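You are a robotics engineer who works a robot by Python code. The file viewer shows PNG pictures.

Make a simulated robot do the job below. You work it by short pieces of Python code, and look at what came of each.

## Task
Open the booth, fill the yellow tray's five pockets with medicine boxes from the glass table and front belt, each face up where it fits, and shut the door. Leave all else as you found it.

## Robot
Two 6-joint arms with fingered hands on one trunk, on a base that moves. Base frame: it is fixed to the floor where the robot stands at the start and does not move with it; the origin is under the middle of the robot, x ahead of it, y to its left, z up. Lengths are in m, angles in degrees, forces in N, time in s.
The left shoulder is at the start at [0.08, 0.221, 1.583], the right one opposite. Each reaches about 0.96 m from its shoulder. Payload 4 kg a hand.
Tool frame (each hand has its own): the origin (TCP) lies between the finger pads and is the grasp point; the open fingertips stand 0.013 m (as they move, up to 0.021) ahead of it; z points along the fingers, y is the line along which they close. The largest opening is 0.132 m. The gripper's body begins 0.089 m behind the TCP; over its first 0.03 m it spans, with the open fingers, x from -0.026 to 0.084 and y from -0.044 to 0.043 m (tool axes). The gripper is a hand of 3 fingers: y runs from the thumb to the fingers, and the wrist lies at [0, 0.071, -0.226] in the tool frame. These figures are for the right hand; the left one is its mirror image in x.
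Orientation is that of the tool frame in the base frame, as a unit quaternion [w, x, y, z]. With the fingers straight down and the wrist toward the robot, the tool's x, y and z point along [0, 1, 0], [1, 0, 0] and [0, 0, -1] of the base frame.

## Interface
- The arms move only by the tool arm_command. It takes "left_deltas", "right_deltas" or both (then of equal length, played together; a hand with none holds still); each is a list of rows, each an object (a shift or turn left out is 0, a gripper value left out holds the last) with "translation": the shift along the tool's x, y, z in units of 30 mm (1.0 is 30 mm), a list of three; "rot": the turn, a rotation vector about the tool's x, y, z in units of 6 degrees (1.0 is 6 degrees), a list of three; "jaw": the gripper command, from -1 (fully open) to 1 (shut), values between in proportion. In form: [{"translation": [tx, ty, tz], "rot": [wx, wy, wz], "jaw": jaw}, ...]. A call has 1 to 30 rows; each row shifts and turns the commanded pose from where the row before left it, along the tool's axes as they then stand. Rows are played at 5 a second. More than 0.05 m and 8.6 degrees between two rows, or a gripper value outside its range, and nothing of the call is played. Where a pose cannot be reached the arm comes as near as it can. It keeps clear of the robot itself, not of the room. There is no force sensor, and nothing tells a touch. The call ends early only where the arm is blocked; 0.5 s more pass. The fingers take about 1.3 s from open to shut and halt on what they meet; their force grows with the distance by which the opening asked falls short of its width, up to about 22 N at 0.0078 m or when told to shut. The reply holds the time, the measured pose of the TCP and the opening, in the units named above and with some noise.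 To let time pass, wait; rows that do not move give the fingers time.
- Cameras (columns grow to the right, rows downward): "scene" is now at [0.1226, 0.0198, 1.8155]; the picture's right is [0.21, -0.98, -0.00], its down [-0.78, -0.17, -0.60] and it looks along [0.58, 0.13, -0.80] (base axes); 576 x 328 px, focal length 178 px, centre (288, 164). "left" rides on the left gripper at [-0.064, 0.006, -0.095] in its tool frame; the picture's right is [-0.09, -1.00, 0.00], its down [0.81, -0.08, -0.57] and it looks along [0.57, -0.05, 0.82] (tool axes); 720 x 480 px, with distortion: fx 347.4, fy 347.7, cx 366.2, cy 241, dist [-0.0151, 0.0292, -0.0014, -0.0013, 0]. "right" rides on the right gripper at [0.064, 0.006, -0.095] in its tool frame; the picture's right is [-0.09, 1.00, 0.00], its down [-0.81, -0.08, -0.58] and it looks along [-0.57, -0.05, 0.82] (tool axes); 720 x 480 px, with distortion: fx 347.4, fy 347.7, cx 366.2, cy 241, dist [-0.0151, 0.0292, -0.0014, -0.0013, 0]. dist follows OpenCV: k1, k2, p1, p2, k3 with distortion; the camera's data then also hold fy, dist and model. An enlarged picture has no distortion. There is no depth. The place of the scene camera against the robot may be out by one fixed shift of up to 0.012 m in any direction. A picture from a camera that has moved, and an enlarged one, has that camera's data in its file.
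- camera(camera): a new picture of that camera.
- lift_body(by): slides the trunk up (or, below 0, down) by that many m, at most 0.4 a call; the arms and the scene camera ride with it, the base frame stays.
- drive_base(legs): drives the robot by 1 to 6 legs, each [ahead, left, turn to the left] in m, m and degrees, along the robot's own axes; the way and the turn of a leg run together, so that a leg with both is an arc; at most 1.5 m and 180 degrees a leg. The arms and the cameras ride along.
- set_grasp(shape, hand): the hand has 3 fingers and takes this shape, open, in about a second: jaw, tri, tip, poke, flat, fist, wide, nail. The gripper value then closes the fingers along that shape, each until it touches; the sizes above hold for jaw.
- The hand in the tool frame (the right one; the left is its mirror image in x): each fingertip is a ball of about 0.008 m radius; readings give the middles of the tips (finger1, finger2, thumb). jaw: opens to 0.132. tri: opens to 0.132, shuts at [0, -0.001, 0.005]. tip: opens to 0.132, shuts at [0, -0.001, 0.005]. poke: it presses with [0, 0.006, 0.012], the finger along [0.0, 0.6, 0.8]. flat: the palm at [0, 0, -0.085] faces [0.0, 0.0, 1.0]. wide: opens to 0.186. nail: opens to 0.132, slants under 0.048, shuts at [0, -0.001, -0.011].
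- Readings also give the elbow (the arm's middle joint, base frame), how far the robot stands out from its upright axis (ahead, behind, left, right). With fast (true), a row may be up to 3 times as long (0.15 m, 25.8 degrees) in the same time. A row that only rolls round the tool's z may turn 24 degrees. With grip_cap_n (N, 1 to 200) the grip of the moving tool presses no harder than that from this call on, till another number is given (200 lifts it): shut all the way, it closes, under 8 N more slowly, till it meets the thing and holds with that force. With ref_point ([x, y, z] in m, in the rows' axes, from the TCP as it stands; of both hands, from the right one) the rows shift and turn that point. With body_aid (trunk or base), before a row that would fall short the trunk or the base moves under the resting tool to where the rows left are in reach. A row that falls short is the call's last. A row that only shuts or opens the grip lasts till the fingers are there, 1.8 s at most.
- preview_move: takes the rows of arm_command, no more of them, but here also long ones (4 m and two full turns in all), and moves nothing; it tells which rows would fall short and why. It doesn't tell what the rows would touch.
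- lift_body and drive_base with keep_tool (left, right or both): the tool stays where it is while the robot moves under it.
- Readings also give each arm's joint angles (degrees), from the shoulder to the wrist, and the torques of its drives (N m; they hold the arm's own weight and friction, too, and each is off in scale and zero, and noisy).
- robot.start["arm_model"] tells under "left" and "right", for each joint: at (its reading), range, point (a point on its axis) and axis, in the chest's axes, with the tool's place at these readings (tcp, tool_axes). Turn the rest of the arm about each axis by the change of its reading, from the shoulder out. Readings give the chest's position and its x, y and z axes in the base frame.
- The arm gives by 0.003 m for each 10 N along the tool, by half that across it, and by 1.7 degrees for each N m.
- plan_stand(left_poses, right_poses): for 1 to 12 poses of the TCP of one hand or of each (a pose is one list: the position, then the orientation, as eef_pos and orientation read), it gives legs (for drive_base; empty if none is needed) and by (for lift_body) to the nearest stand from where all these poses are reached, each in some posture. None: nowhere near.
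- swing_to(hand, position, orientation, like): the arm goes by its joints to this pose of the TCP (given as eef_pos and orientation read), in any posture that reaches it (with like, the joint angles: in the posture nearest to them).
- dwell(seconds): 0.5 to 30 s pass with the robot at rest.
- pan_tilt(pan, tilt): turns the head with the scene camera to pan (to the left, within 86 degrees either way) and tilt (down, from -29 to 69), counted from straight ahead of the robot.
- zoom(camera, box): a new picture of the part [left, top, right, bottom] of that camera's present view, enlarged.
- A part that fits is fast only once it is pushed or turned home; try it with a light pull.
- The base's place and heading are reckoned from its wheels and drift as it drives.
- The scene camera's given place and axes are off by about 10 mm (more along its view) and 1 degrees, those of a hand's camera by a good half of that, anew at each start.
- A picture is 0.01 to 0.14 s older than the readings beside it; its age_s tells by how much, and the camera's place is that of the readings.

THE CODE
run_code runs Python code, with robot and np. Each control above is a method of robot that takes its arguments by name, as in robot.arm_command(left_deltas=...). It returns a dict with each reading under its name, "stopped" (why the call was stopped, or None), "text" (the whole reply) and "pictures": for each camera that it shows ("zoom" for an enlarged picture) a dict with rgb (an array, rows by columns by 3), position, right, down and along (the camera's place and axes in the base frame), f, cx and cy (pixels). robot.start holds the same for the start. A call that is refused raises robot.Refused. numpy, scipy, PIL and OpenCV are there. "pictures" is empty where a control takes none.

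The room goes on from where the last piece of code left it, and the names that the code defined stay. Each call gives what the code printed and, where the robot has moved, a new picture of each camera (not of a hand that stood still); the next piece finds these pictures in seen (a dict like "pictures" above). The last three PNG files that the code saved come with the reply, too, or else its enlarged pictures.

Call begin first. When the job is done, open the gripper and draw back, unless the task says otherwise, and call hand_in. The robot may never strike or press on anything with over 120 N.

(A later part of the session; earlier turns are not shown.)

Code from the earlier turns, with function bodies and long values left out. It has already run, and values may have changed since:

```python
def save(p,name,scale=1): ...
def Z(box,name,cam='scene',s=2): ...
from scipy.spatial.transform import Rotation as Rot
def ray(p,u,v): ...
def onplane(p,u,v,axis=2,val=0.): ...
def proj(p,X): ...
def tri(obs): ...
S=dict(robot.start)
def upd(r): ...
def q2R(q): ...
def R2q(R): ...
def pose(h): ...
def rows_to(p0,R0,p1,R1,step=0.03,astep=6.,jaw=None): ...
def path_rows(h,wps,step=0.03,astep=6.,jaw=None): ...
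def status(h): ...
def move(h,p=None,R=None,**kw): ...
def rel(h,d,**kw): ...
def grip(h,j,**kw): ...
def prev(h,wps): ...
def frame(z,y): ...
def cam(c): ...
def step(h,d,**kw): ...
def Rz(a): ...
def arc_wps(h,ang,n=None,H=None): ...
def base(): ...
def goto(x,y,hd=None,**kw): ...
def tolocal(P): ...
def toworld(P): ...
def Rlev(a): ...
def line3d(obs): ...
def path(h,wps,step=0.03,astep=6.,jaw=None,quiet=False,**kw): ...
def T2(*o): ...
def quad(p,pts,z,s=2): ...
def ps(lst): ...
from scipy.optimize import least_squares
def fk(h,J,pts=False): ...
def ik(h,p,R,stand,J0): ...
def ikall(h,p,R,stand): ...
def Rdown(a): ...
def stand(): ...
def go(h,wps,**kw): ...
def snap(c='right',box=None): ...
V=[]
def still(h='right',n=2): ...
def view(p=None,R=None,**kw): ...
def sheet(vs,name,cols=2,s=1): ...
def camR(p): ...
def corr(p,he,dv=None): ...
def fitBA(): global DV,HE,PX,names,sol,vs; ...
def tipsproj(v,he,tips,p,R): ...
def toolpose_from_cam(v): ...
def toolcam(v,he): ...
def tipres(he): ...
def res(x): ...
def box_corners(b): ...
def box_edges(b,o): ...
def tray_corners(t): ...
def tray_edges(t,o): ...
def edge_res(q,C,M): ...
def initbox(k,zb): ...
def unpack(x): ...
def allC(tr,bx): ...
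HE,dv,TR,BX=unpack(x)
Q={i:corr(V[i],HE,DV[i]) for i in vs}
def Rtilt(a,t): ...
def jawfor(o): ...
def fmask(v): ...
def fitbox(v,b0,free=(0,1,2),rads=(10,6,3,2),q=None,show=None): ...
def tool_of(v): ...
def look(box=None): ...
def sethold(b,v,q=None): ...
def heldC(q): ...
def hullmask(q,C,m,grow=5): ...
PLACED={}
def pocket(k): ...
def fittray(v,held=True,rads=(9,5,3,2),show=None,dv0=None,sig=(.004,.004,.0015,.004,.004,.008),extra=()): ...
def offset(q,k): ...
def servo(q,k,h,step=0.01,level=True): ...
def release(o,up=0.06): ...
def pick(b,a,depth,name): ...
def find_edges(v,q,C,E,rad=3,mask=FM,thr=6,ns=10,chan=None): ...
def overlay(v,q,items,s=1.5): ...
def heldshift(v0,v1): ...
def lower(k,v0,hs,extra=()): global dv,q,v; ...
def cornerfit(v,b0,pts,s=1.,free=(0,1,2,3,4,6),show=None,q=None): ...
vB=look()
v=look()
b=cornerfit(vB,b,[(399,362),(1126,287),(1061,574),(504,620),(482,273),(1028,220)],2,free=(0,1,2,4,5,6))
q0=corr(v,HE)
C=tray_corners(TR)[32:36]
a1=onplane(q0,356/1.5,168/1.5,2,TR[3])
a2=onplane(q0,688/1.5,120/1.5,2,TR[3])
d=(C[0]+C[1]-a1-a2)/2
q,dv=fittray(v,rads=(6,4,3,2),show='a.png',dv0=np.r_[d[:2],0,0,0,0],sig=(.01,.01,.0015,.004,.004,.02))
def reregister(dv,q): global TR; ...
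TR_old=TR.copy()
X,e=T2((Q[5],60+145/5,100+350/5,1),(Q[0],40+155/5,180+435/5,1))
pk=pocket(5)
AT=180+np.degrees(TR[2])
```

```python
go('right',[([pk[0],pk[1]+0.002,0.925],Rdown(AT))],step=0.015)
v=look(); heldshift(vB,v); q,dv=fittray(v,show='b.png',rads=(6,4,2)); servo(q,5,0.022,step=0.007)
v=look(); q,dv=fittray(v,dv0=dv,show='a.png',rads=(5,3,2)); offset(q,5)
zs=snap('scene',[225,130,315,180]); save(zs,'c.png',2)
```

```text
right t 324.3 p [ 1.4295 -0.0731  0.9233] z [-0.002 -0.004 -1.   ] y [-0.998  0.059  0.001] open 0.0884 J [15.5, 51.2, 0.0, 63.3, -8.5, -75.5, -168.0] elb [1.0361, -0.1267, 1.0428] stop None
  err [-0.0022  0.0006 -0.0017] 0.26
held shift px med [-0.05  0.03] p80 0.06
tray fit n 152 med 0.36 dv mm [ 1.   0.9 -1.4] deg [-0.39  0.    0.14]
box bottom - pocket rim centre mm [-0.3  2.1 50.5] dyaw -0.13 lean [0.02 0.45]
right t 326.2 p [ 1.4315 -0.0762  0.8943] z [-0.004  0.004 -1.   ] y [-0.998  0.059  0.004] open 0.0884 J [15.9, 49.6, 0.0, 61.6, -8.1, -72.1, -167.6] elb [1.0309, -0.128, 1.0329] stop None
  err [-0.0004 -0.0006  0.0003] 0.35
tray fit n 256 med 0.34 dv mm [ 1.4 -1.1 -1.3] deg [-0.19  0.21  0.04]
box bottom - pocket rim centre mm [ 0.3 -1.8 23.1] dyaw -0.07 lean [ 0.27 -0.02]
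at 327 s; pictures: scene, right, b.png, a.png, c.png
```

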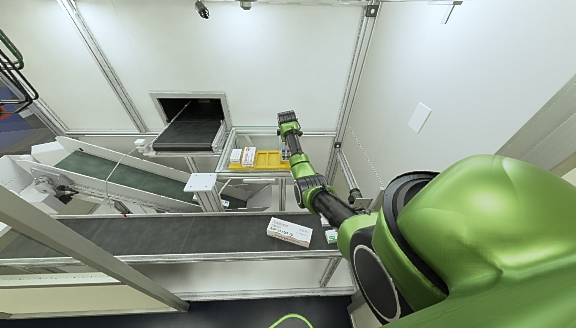

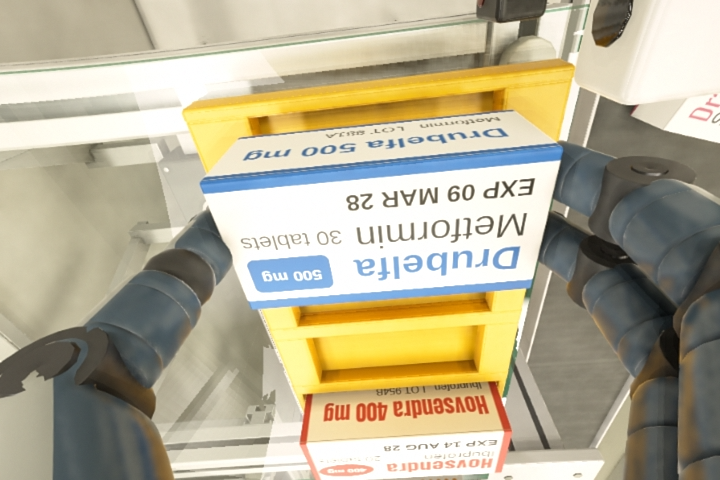

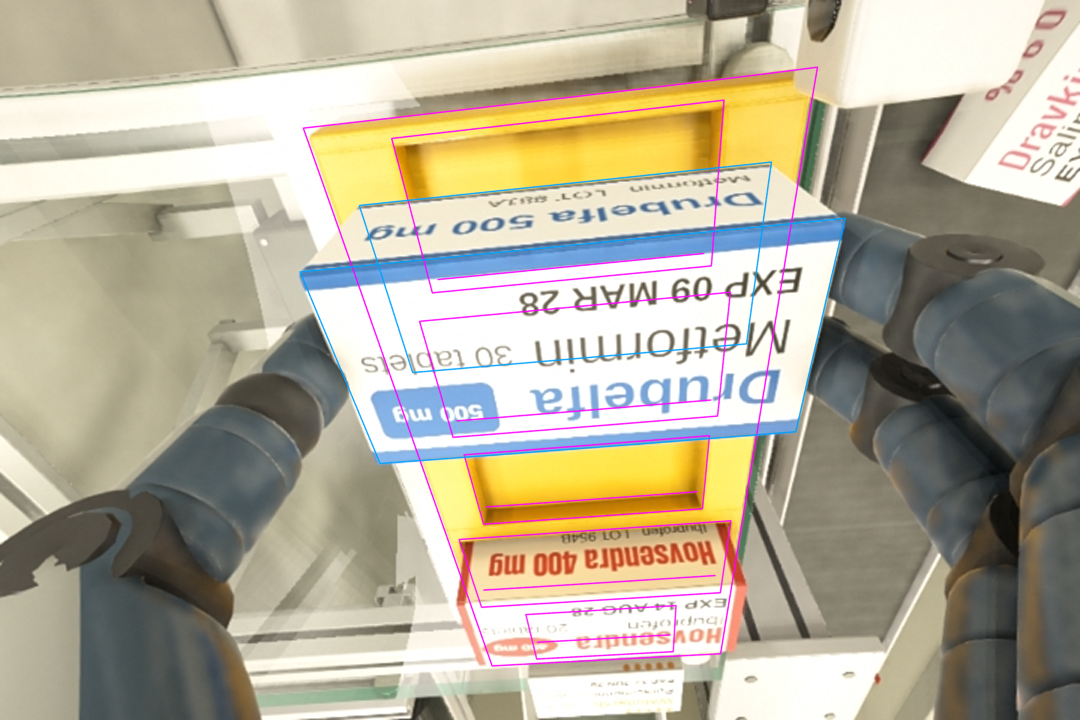

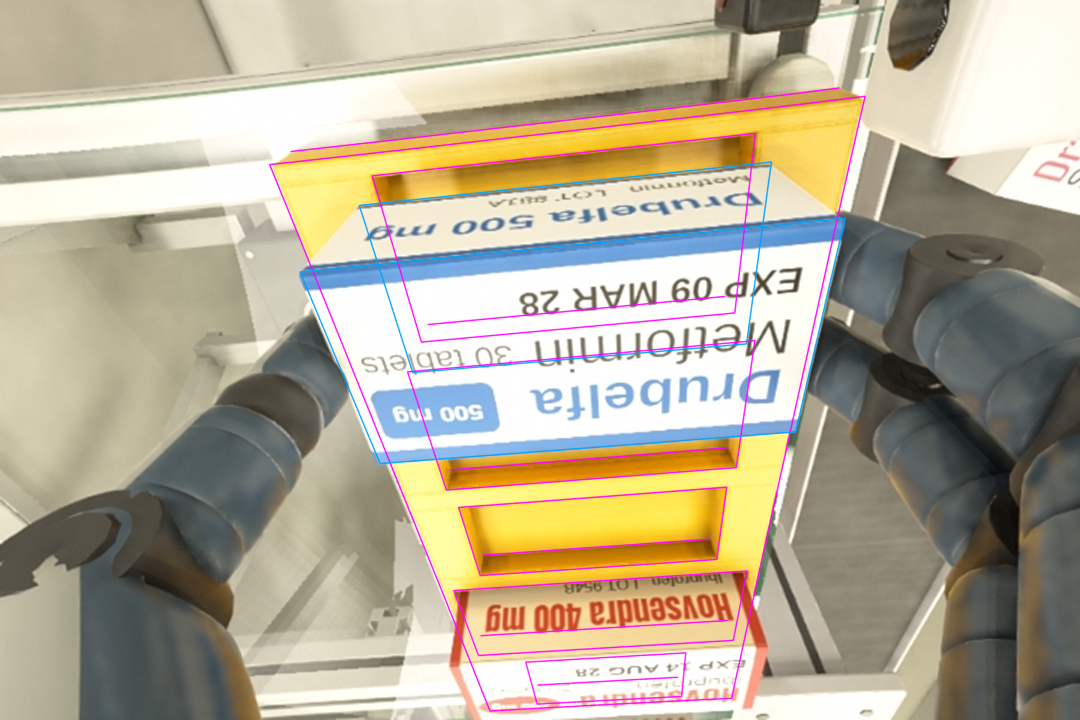

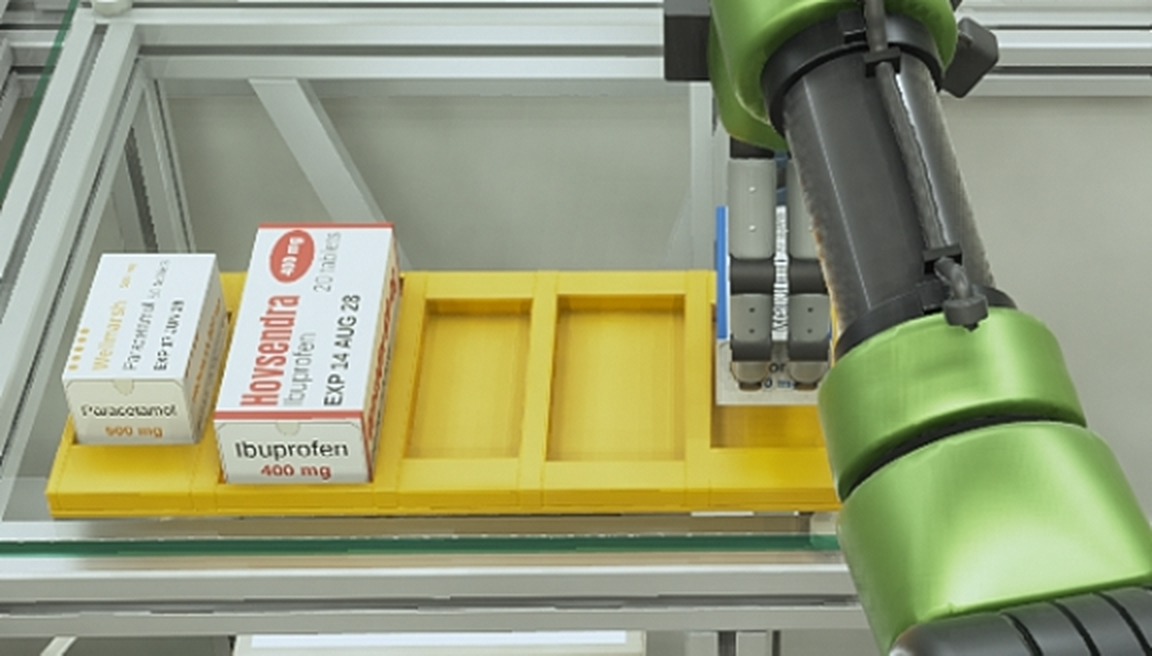

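```python
lower(5,v,(0.004,-0.003))
z=snap('right',[200,70,570,230]); save(z,'b.png',1.5)
```

```text
box bottom - pocket rim centre mm [ 0.3 -1.8 23.1] dyaw -0.07 lean [ 0.27 -0.02]
right t 328.7 p [ 1.4298 -0.0734  0.8774] z [ 0.006  0.011 -1.   ] y [-0.998  0.061 -0.005] open 0.0884 J [15.7, 48.2, 0.0, 61.2, -8.0, -69.8, -167.1] elb [1.0271, -0.123, 1.0277] stop None
  err [-0.0021  0.0022  0.0014] 0.81
held shift px med [-0. -0.] p80 0.01
tray fit n 324 med 0.28 dv mm [ 1.1 -1.7  0.7] deg [-0.16  0.18  0.1 ]
box bottom - pocket rim centre mm [-0.   0.6  5.2] dyaw -0.11 lean [-0.19 -0.49]
[0.25, 21.92, -0.71, 8.48, -0.08, 0.53, -0.02] [[0.0128, 0.0527, 0.0056], [-0.0126, 0.0533, 0.0055], [-0.0003, -0.0529, 0.004]]
box bottom - pocket rim centre mm [-0.   0.6  5.2] dyaw -0.11 lean [-0.19 -0.49]
right t 330.2 p [ 1.4302 -0.0755  0.8709] z [ 0.003  0.003 -1.   ] y [-0.998  0.059 -0.003] open 0.088 J [15.7, 48.4, 0.0, 59.8, -8.5, -68.8, -167.1] elb [1.0271, -0.123, 1.0277] stop None
  err [-0.0017  0.0001  0.0019] 0.34
held shift px med [ 0.35 -4.13] p80 4.47
tray fit n 288 med 0.25 dv mm [ 2.2 -2.1  0.5] deg [-0.13  0.21  0.22]
box bottom - pocket rim centre mm [ 0.4 -1.3 -0.9] dyaw 0.01 lean [-0.1 -0. ]
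[-1.25, 19.41, -0.61, 6.99, 0.46, 0.63, 0.23] [[0.0128, 0.0527, 0.0056], [-0.0126, 0.0533, 0.0055], [-0.0003, -0.0529, 0.004]]
shifted
at 331 s; pictures: scene, right, a.png, b.png
```

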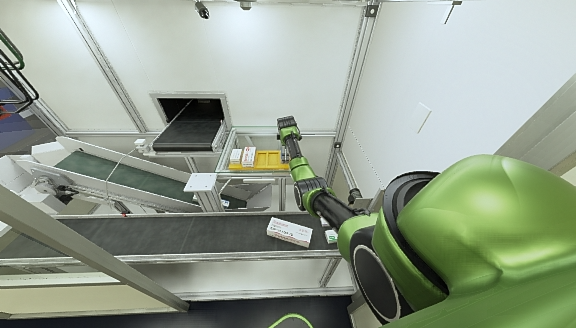

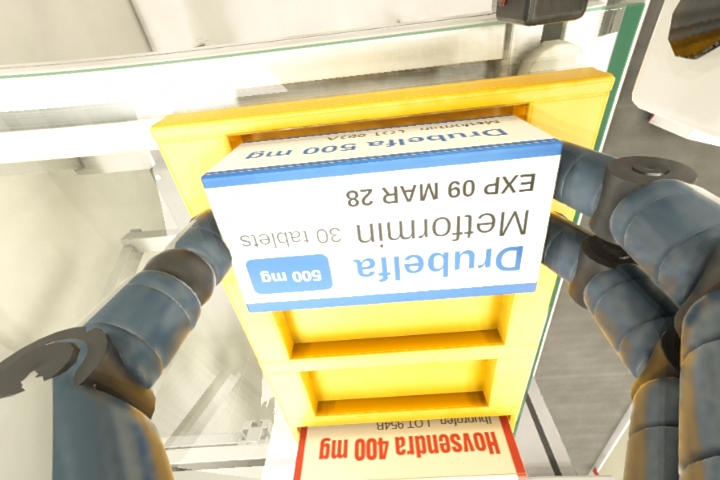

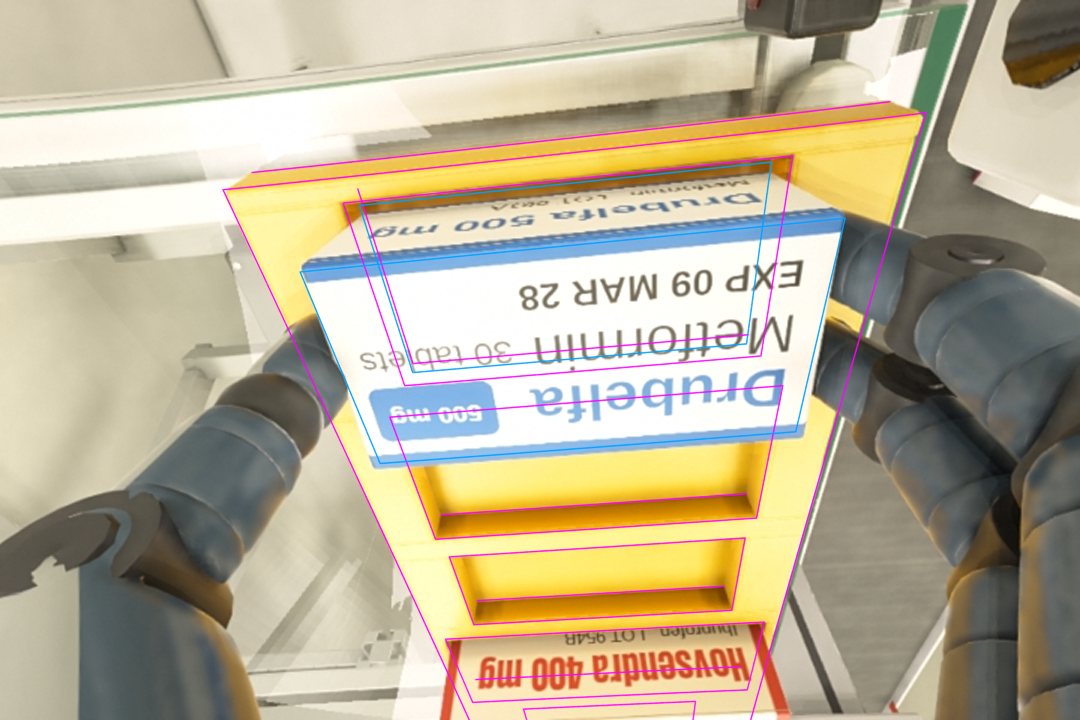

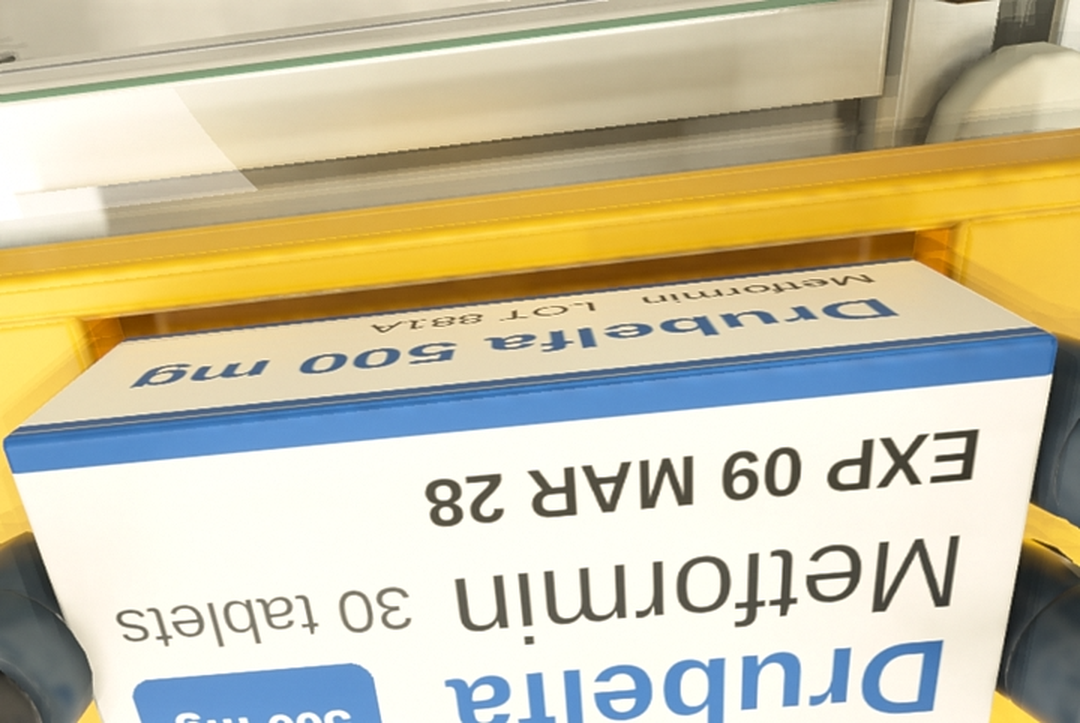

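```python
step('right',[0,0,0.004]); v=look(); save(v,'a.png',2); q,dv=fittray(v,dv0=dv,rads=(5,3,2)); print(S['right_joint torques'])
```

```text
tray fit n 312 med 0.24 dv mm [ 2.7 -0.5  0.6] deg [-0.23  0.14  0.13]
[-0.72, 20.66, -0.54, 8.12, 0.3, 0.55, 0.18]
at 332 s; pictures: scene, a.png
```

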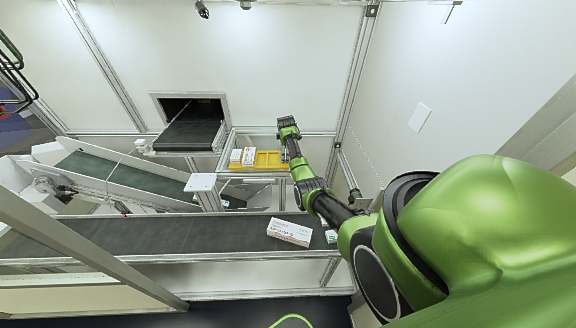

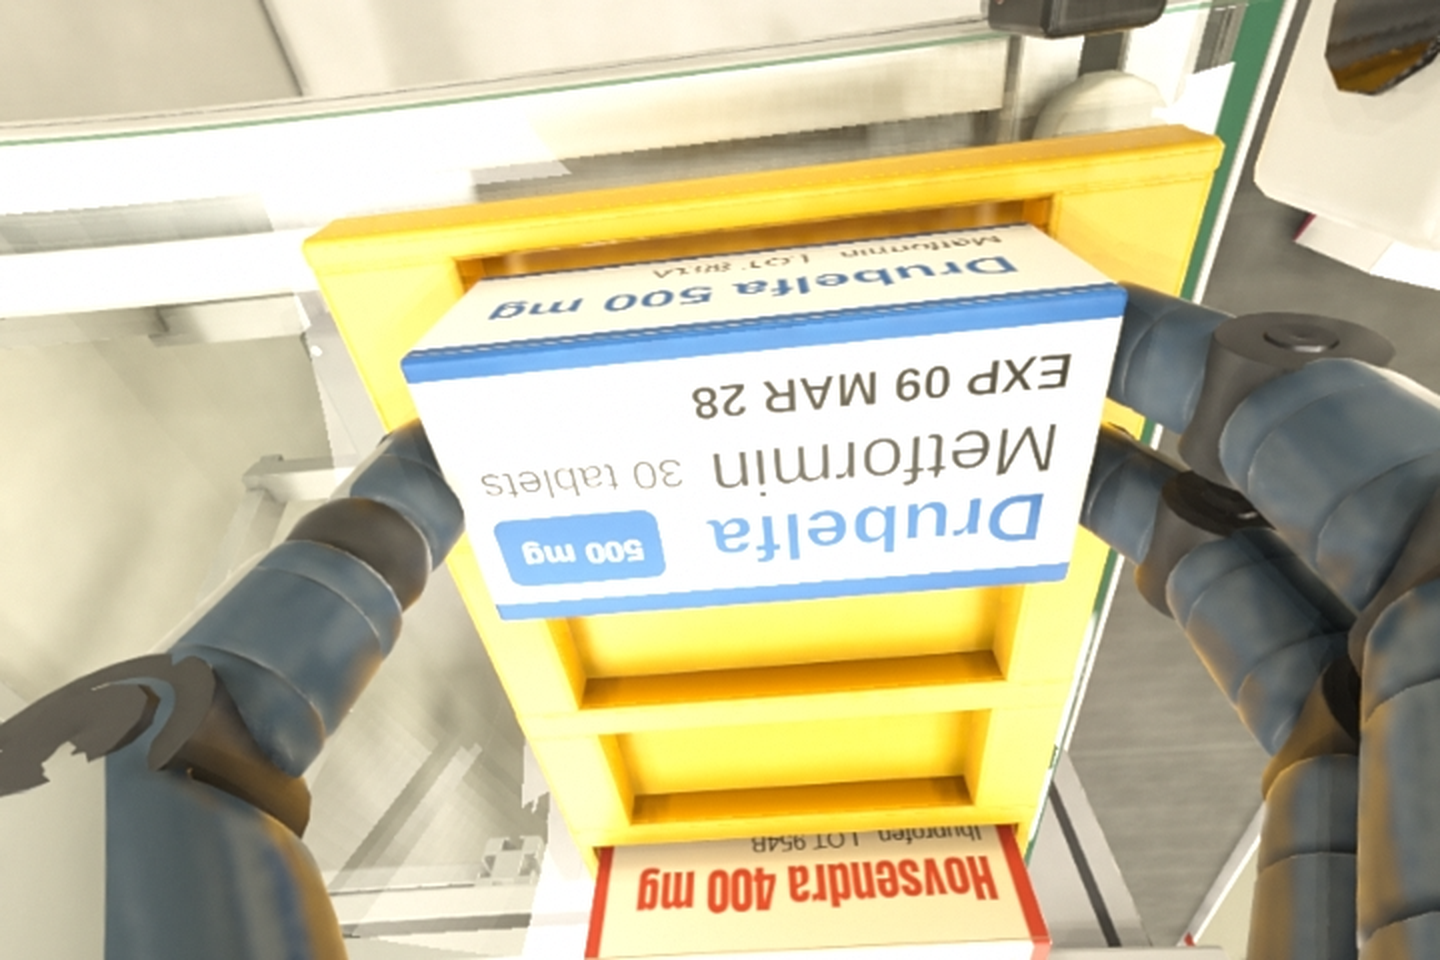

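```python
def posefit(v,q,pts,s,dims,idx=(3,2,1,0,7,6),freeWH=True):
    pts=(np.array(pts,float)+0.5)/s-0.5; C0=heldC(q); c0=C0.mean(0); u=C0[0]-C0[1]; yaw=np.arctan2(u[1],u[0])
    def cs(x):
        L,W,Hh=dims[0],x[6],x[7]; C=box_corners([0,0,yaw,L,W,-Hh/2,Hh]); return C@Rot.from_rotvec(x[3:6]).as_matrix().T+c0+x[:3]
    f=lambda x: np.r_[(proj(q,cs(x)[list(idx)])-pts).ravel(),(x[6:]-dims[1:])/(0.003 if freeWH else 0.0001)]
    so=least_squares(f,np.r_[np.zeros(6),dims[1:]],x_scale='jac'); C=cs(so.x)
    print('rms',np.sqrt(np.mean(so.fun[:-2]**2)).round(2),'rot deg',np.degrees(so.x[3:6]).round(1),'W,H',(so.x[6:]*1000).round(1))
    return C
def relpocket(C,k):
    R=Rz(-np.degrees(TR[2])); print('bottom corners in pocket frame mm',((C[4:]-pocket(k))@R.T*1000).round(1).tolist(),'half size',(TR[9+3*(k-1):11+3*(k-1)]*500).round(1))
C=posefit(v,q,[(401,357),(1127,283),(1066,578),(499,622),(482,279),(1029,224)],2,np.array([0.093,0.0475,0.032])); relpocket(C,5)
qB=corr(vB,HE); CB=posefit(vB,qB,[(399,362),(1126,287),(1061,574),(504,620),(482,273),(1028,220)],2,np.array([0.093,0.0475,0.032])); print(CB[:,2])
print([((onplane(q,u/2-.25,w/2-.25,2,TR[3])-pocket(5))@Rz(-np.degrees(TR[2])).T*1000).round(1) for u,w in ((456,261),(1053,198))])
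```

```text
rms 0.56 rot deg [ 2.9 -0.4 -0.1] W,H [47.4 34.3]
bottom corners in pocket frame mm [[46.7, 24.8, 3.5], [-46.3, 25.2, 3.2], [-46.5, -22.2, 0.7], [46.5, -22.5, 1.0]] half size [50.  26.4]
rms 0.77 rot deg [ 1.  -0.3 -0.1] W,H [47.7 35.1]
[0.8671 0.8668 0.866  0.8663 0.832  0.8317 0.8309 0.8312]
[array([ 50.1, -25.9,   0. ]), array([-50.3, -25.6,   0. ])]
at 332 s; pictures: none, as the robot has not moved
```

```python
step('right',[0,-0.001,0.003]); step('right',[0,-0.001,0])
v=look(); heldshift(vB,v); q,dv=fittray(v,dv0=dv,rads=(5,3,2)); offset(q,5); print(S['right_joint torques'])
v0=v
for i in range(2):
    step('right',[0,0,-0.003]); v=look(); heldshift(v0,v); q,dv=fittray(v,dv0=dv,rads=(5,3,2)); offset(q,5); print(S['right_joint torques'])
save(v,'a.png',2)
```

```text
held shift px med [ 0.14 -1.03] p80 1.48
tray fit n 284 med 0.29 dv mm [ 1.7 -0.7  0.5] deg [-0.21  0.22  0.09]
box bottom - pocket rim centre mm [ 1.2 -1.8  4.2] dyaw -0.08 lean [-0.14  0.1 ]
[0.2, 21.59, -0.56, 8.55, -0.1, 0.55, 0.01]
held shift px med [-0. -0.] p80 0.11
tray fit n 294 med 0.33 dv mm [ 1.9 -1.8 -0.7] deg [-0.27  0.28  0.17]
box bottom - pocket rim centre mm [ 0.9 -1.6  0.2] dyaw 0.51 lean [0.01 0.11]
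[0.37, 21.83, -0.71, 8.51, -0.09, 0.54, -0.01]
held shift px med [-0. -0.] p80 0.01
tray fit n 311 med 0.31 dv mm [ 0.  -1.  -1.1] deg [-0.28  0.37  0.22]
box bottom - pocket rim centre mm [ 1.2 -2.  -2.5] dyaw 0.5 lean [0.11 0.1 ]
[0.37, 21.39, -0.68, 8.54, -0.07, 0.54, -0.02]
at 336 s; pictures: scene, right, a.png
```

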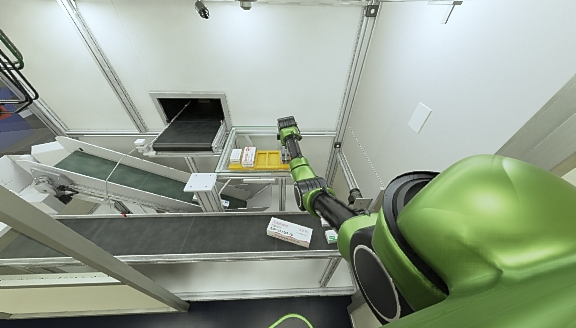

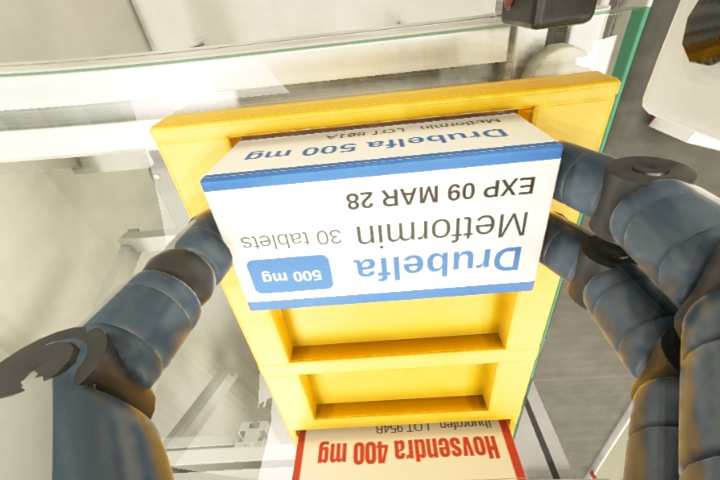

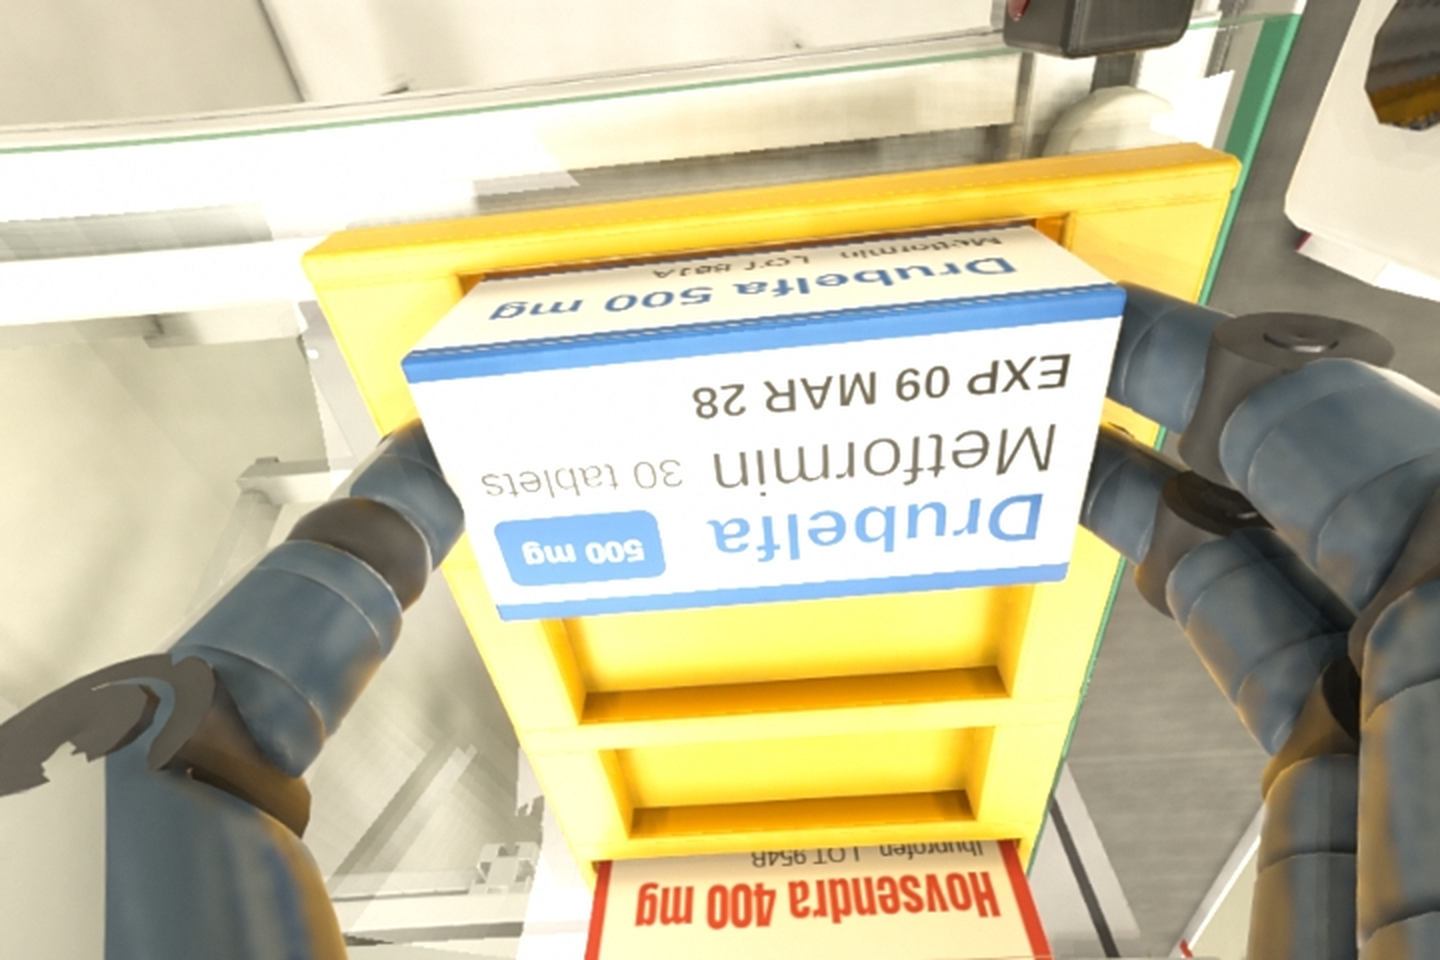

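```python
def down(k,v0,n,dz=0.002):
    global v,q,dv
    t0=S['right_joint torques'][1]
    for i in range(n):
        step('right',[0,0,-dz]); v=look(); s_=heldshift(v0,v); q,dv=fittray(v,dv0=dv,rads=(5,3,2)); d=offset(q,k)[0]; t=S['right_joint torques']; print(t)
        if s_>1.0 or t[1]<t0-1.5 or d[2]<-0.0095: print('contact/limit'); break
down(5,v,4)
```

```text
held shift px med [-0. -0.] p80 0.01
tray fit n 311 med 0.29 dv mm [ 2.8 -0.6 -0.5] deg [-0.21  0.36  0.24]
box bottom - pocket rim centre mm [ 1.1 -2.2 -5. ] dyaw 0.53 lean [0.19 0.04]
[0.3, 21.57, -0.74, 8.6, -0.09, 0.52, -0.02]
held shift px med [ 0. -0.] p80 0.04
tray fit n 311 med 0.36 dv mm [ 1.3 -1.5 -0.6] deg [-0.19  0.47  0.28]
box bottom - pocket rim centre mm [ 0.6 -2.  -6.9] dyaw 0.52 lean [0.09 0.08]
[0.26, 21.48, -0.74, 8.43, -0.08, 0.52, -0.03]
held shift px med [-0.08  1.94] p80 2.06
tray fit n 313 med 0.34 dv mm [ 3.3 -1.5  0. ] deg [-0.13  0.44  0.16]
box bottom - pocket rim centre mm [ 0.4 -1.9 -8. ] dyaw 0.49 lean [0.19 0.14]
[0.69, 20.22, -0.54, 7.53, -0.23, 0.31, -0.07]
contact/limit
at 340 s; pictures: scene, right
```

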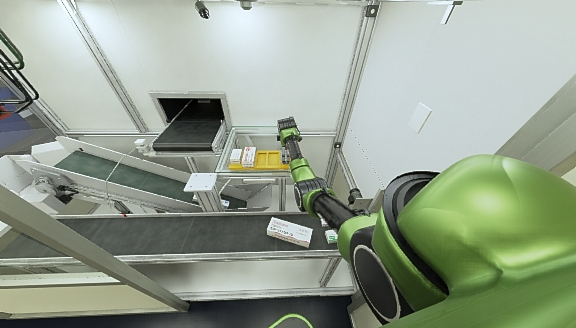

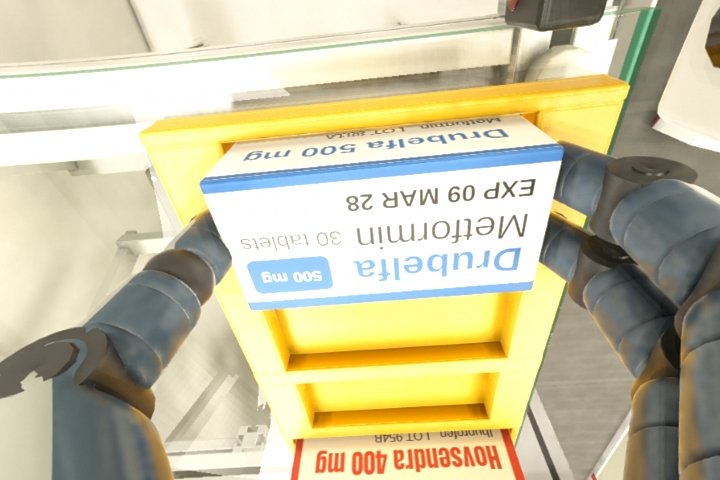

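```python
grip('right',jawfor(0.106)); step('right',[0,0.001,0.002]); p,R=pose('right'); path('right',[(p+[0,0.002,0.07],None)],step=0.012)
pk=pocket(5); PLACED['B']=np.array([pk[0],pk[1]-0.001,TR[2],0.094,0.048,0.835,0.034])
go('right',[([1.33,-0.02,0.95],Rdown(150))],jaw=-1)
v=look(); save(v,'a.png',1.5)
print(BX['G'],BX['C'])
for n in 'GC':
    b=BX[n]
    for z in (0.72,0.645): print(n,ik('right',[b[0],b[1],z],Rdown(np.degrees(b[2])),stand(),[40,0,0,100,-35,-90,-110]))
```

```text
right opening 0.1052 None
right t 343.6 p [ 1.4294 -0.072   0.9368] z [ 0.003  0.003 -1.   ] y [-0.999  0.051 -0.003] open 0.1052 J [15.5, 51.6, 0.0, 64.7, -8.0, -76.8, -168.5] elb [1.0402, -0.1248, 1.0458] stop None
  err [-0.0004  0.0007  0.0025] 0.0
right t 345.2 p [ 1.3324 -0.0183  0.9487] z [ 0.  0. -1.] y [-0.864  0.504  0.   ] open 0.1306 J [5.7, 42.7, 0.0, 84.8, -29.5, -97.7, -142.4] elb [0.9911, -0.0821, 0.9982] stop None
  err [ 0.0024  0.0017 -0.0013] 0.25
[ 1.0629 -0.3127  1.6512  0.1098  0.0538  0.6178  0.0263] [ 1.1442 -0.3046  1.5454  0.1048  0.0422  0.6178  0.0223]
G (array([  36.0621,   -4.8075,    0.    ,  113.5766,  -38.4731,  -94.7037,
       -113.9983]), np.float64(2.3384627616540875e-09))
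G (array([  36.0839,   -6.0556,    0.    ,  102.2491,  -38.4986,  -84.831 ,
       -106.2001]), np.float64(9.73626066224038e-13))
C (array([  32.6781,    8.0824,    0.    ,   98.7973,  -40.4024,  -98.9563,
       -105.7954]), np.float64(1.050306593238079e-10))
C (array([ 32.6944,   7.1769,   0.    ,  87.3866, -39.8092, -89.5102,
       -97.8623]), np.float64(2.8851942696865545e-10))
at 346 s; pictures: scene, right, a.png
```

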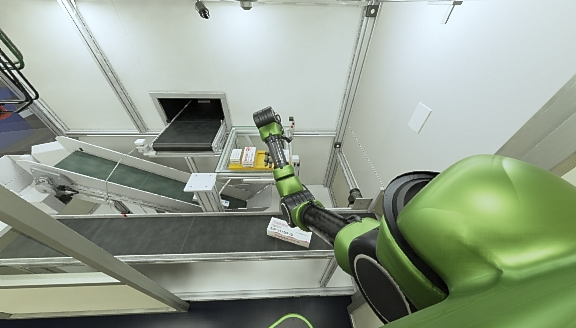

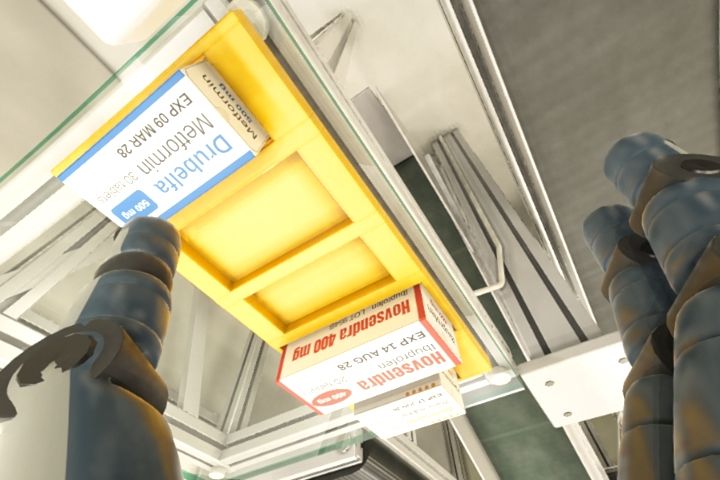

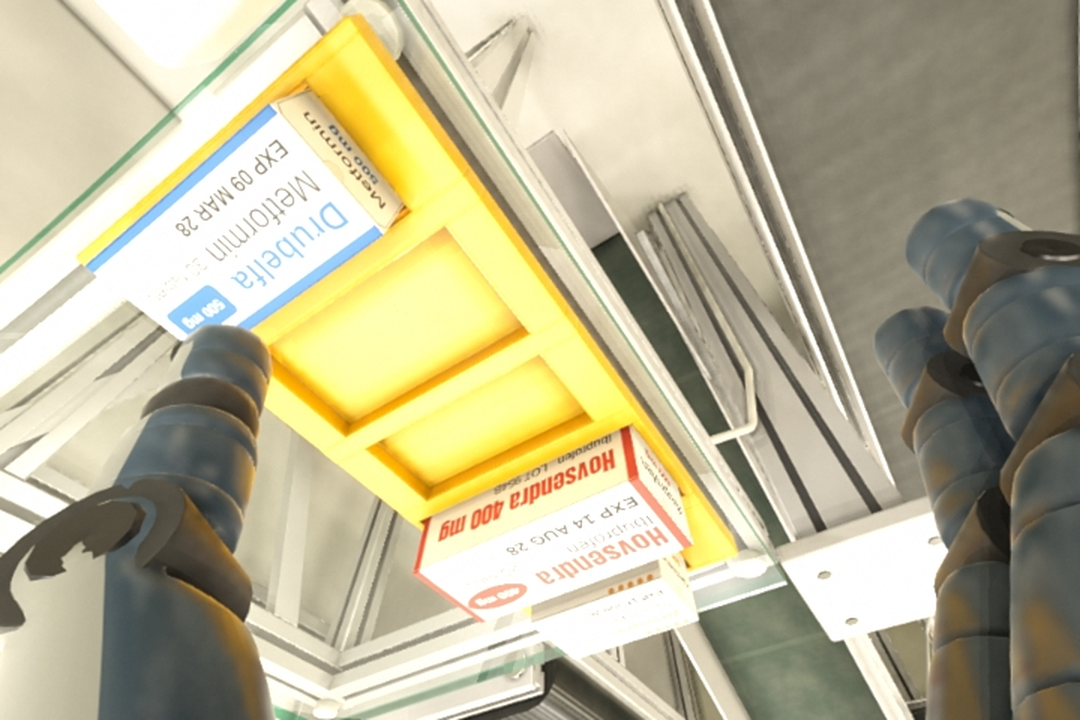

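```python
b=BX['C']; RCo=Rdown(np.degrees(b[2]))
go('right',[([1.22,-0.08,0.93],Rdown(140)),([1.15,-0.22,0.82],Rdown(115)),([b[0]-0.005,b[1],0.69],RCo)],step=0.025)
v=look(); b=fitbox(v,b,free=(0,1,2),rads=(6,3,2),show='a.png'); save(v,'b.png',2)
```

```text
right t 350.5 p [ 1.1395 -0.3065  0.6898] z [-0.    -0.004 -1.   ] y [ 0.024  1.    -0.004] open 0.1306 J [32.9, 6.3, 0.0, 96.0, -40.1, -94.9, -103.0] elb [0.8016, -0.1858, 0.8785] stop None
  err [ 0.0003 -0.0019 -0.0002] 0.24
fit n 90 med 0.82 xy [ 1.1431 -0.3053] yaw 88.9 [104.8  42.2 617.8  22.3]
at 351 s; pictures: scene, right, a.png, b.png
```

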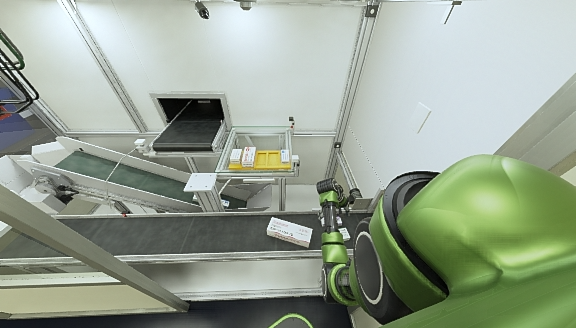

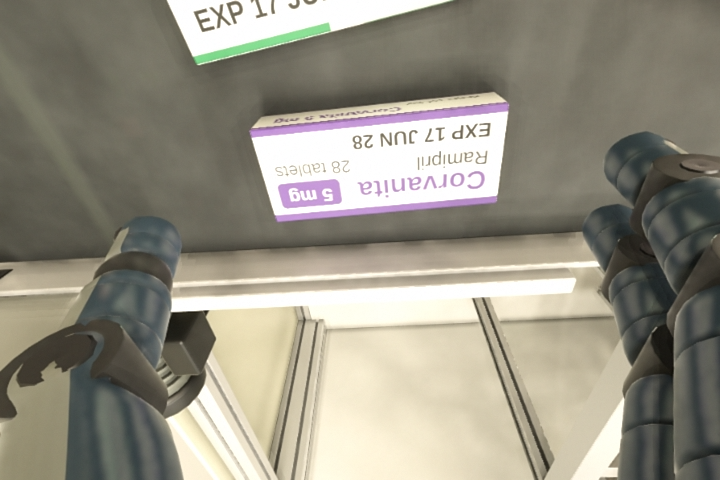

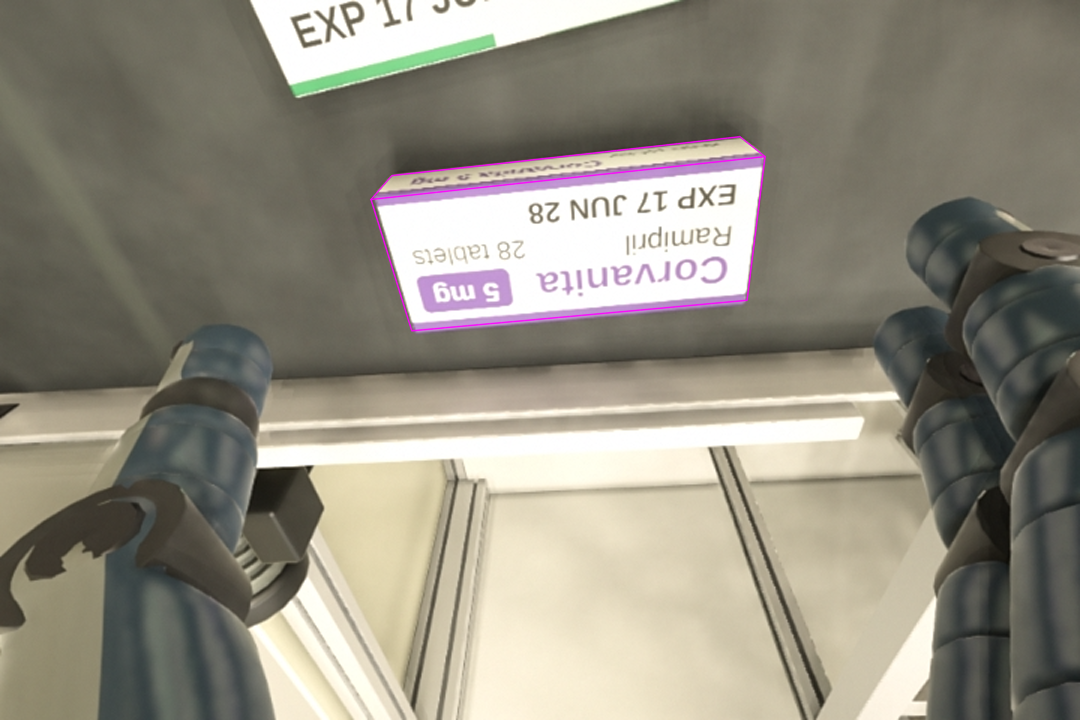

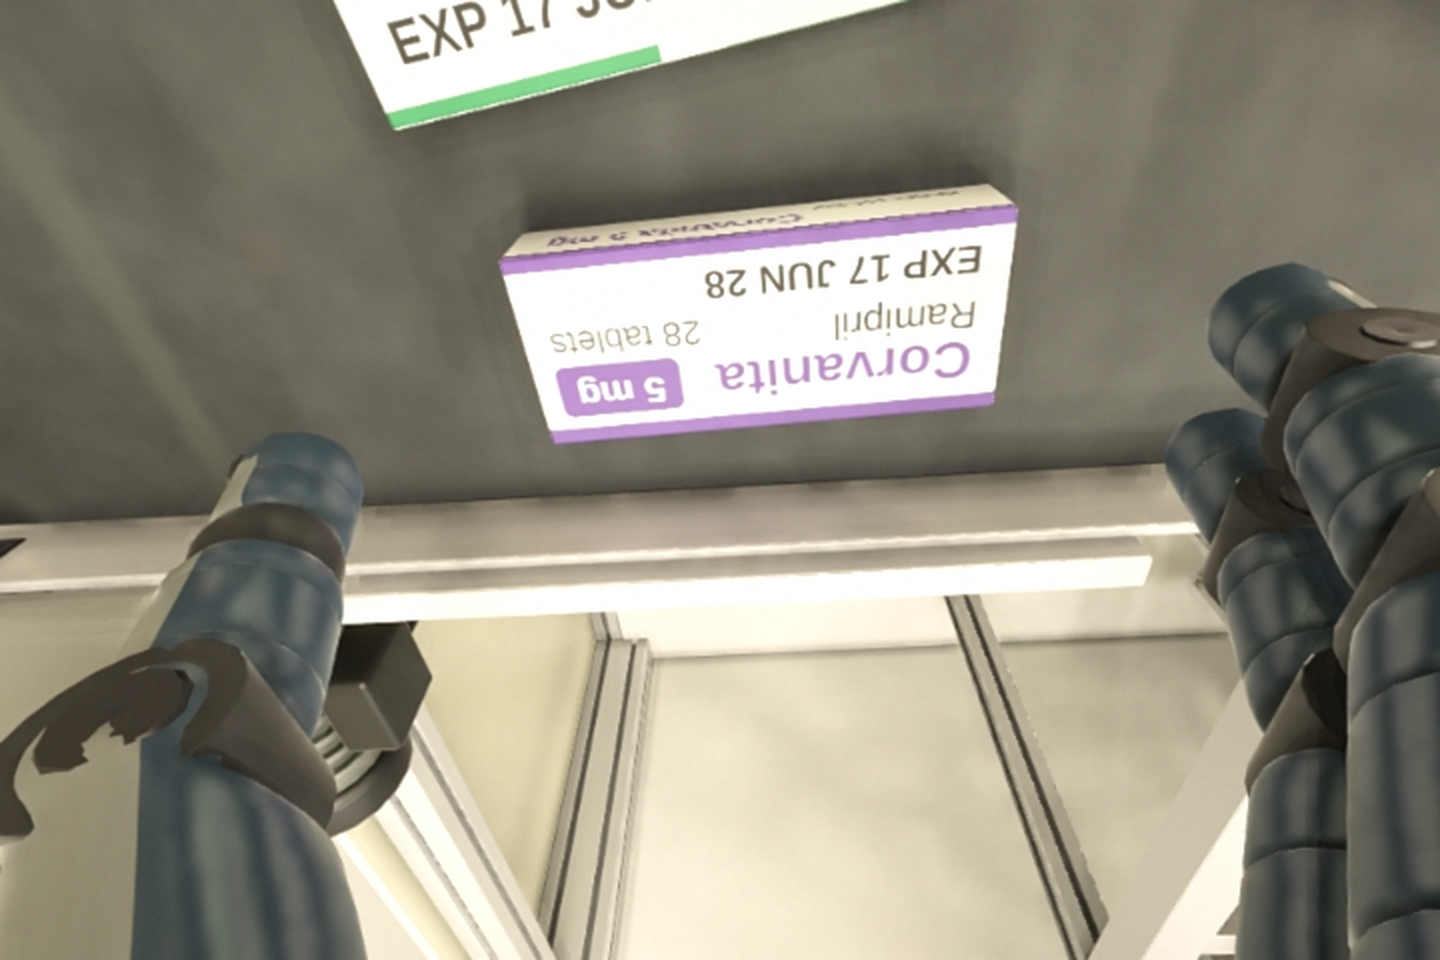

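```python
b=cornerfit(v,b,[(499,261),(1018,205),(993,404),(555,444),(521,233),(989,183)],2)
R=Rdown(np.degrees(b[2])); top=b[5]+b[6]
path('right',[([b[0],b[1],top+0.02],R)],step=0.01,jaw=jawfor(0.125),quiet=True)
v=look(); print(tool_of(v)[0])
path('right',[([b[0],b[1],top-0.007+0.005],R)],step=0.006)
v=look(); print(tool_of(v)[0]); save(v,'a.png',2)
```

```text
corner fit [1, 0, 3, 2, 5, 4] rms 0.26 xy [ 1.1446 -0.305 ] yaw 88.8 [105.5  45.  617.8  19.1]
[ 1.1436 -0.3064  0.6553]
right t 354.3 p [ 1.1438 -0.3042  0.6348] z [-0.006  0.    -1.   ] y [ 0.024  1.    -0.   ] open 0.1266 J [32.7, 7.1, 0.0, 86.1, -39.7, -88.6, -97.3] elb [0.8069, -0.1864, 0.879] stop None
  err [-0.0008  0.0008 -0.0001] 0.39
[ 1.146  -0.3041  0.636 ]
at 355 s; pictures: scene, right, a.png
```

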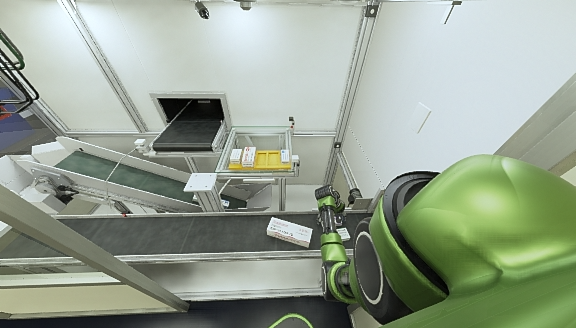

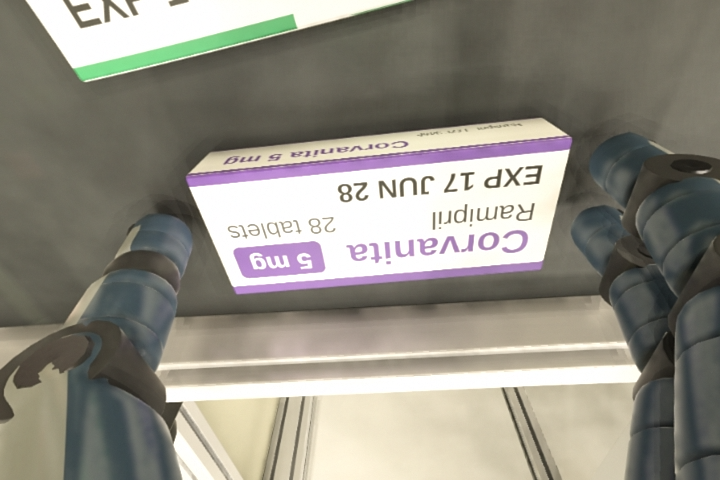

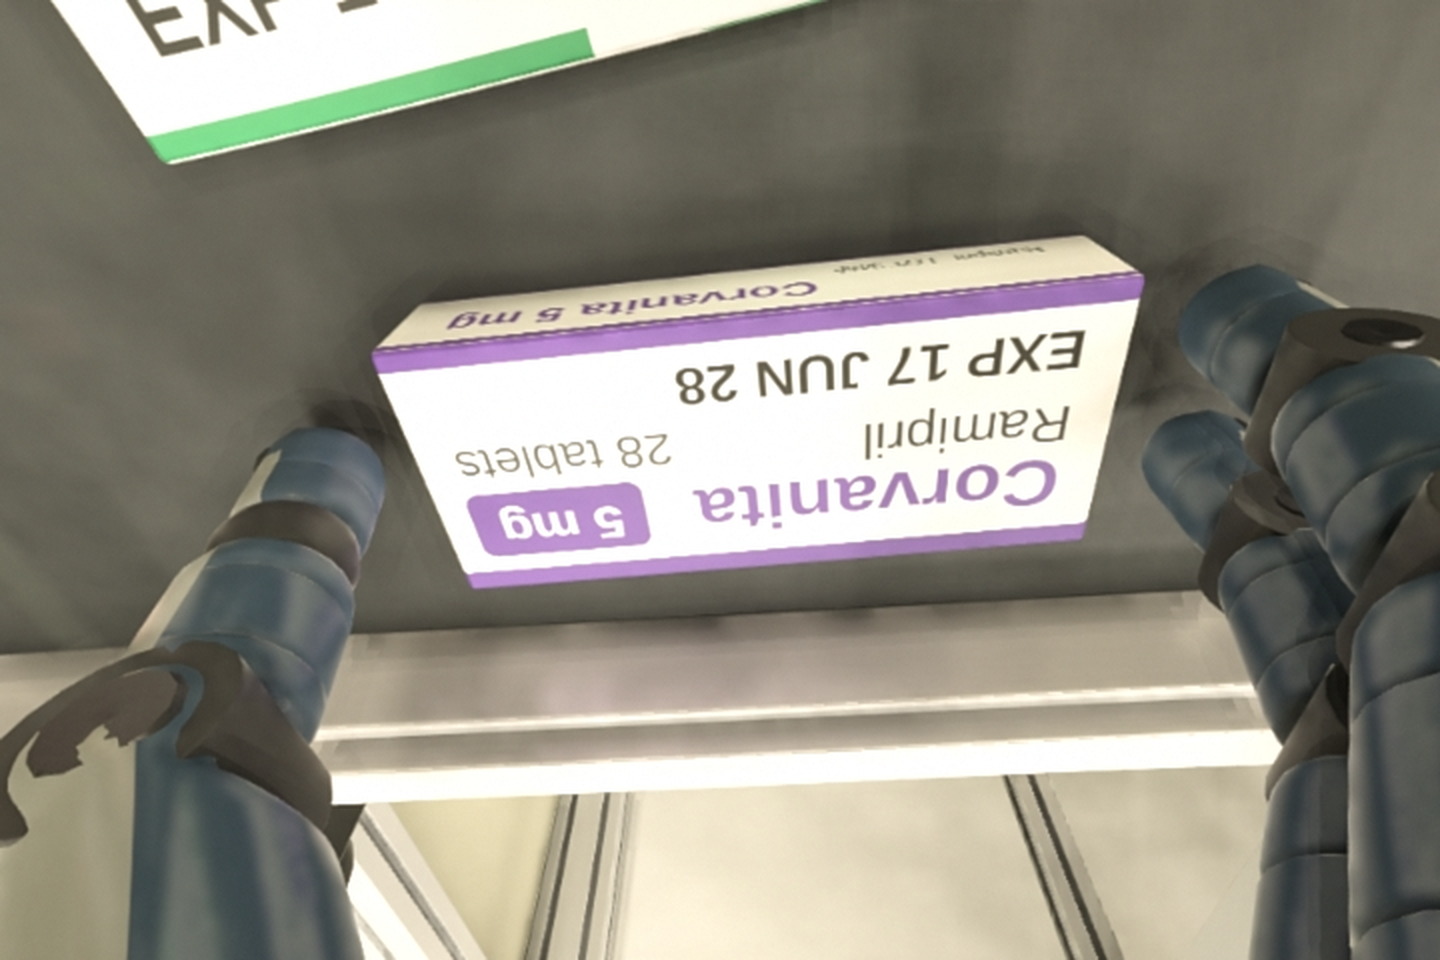

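```python
b[3]=0.105
b1=cornerfit(v,b,[(372,353),(1145,274),(1082,539),(474,589),(421,303),(1083,235)],2,free=(0,1,2,4,5,6))
grip('right',1,grip_cap_n=10); print(S['right_fingertips']); upd(robot.dwell(seconds=0.5))
vC=look(); save(vC,'a.png',2)
```

```text
corner fit [1, 0, 3, 2, 5, 4] rms 0.35 xy [ 1.1454 -0.3047] yaw 88.7 [105.   45.1 617.5  19.1]
right opening 0.1013 None
[[0.0114, 0.0579, 0.0048], [-0.0116, 0.0579, 0.0052], [-0.0001, -0.0597, 0.0038]]
at 357 s; pictures: scene, right, a.png
```

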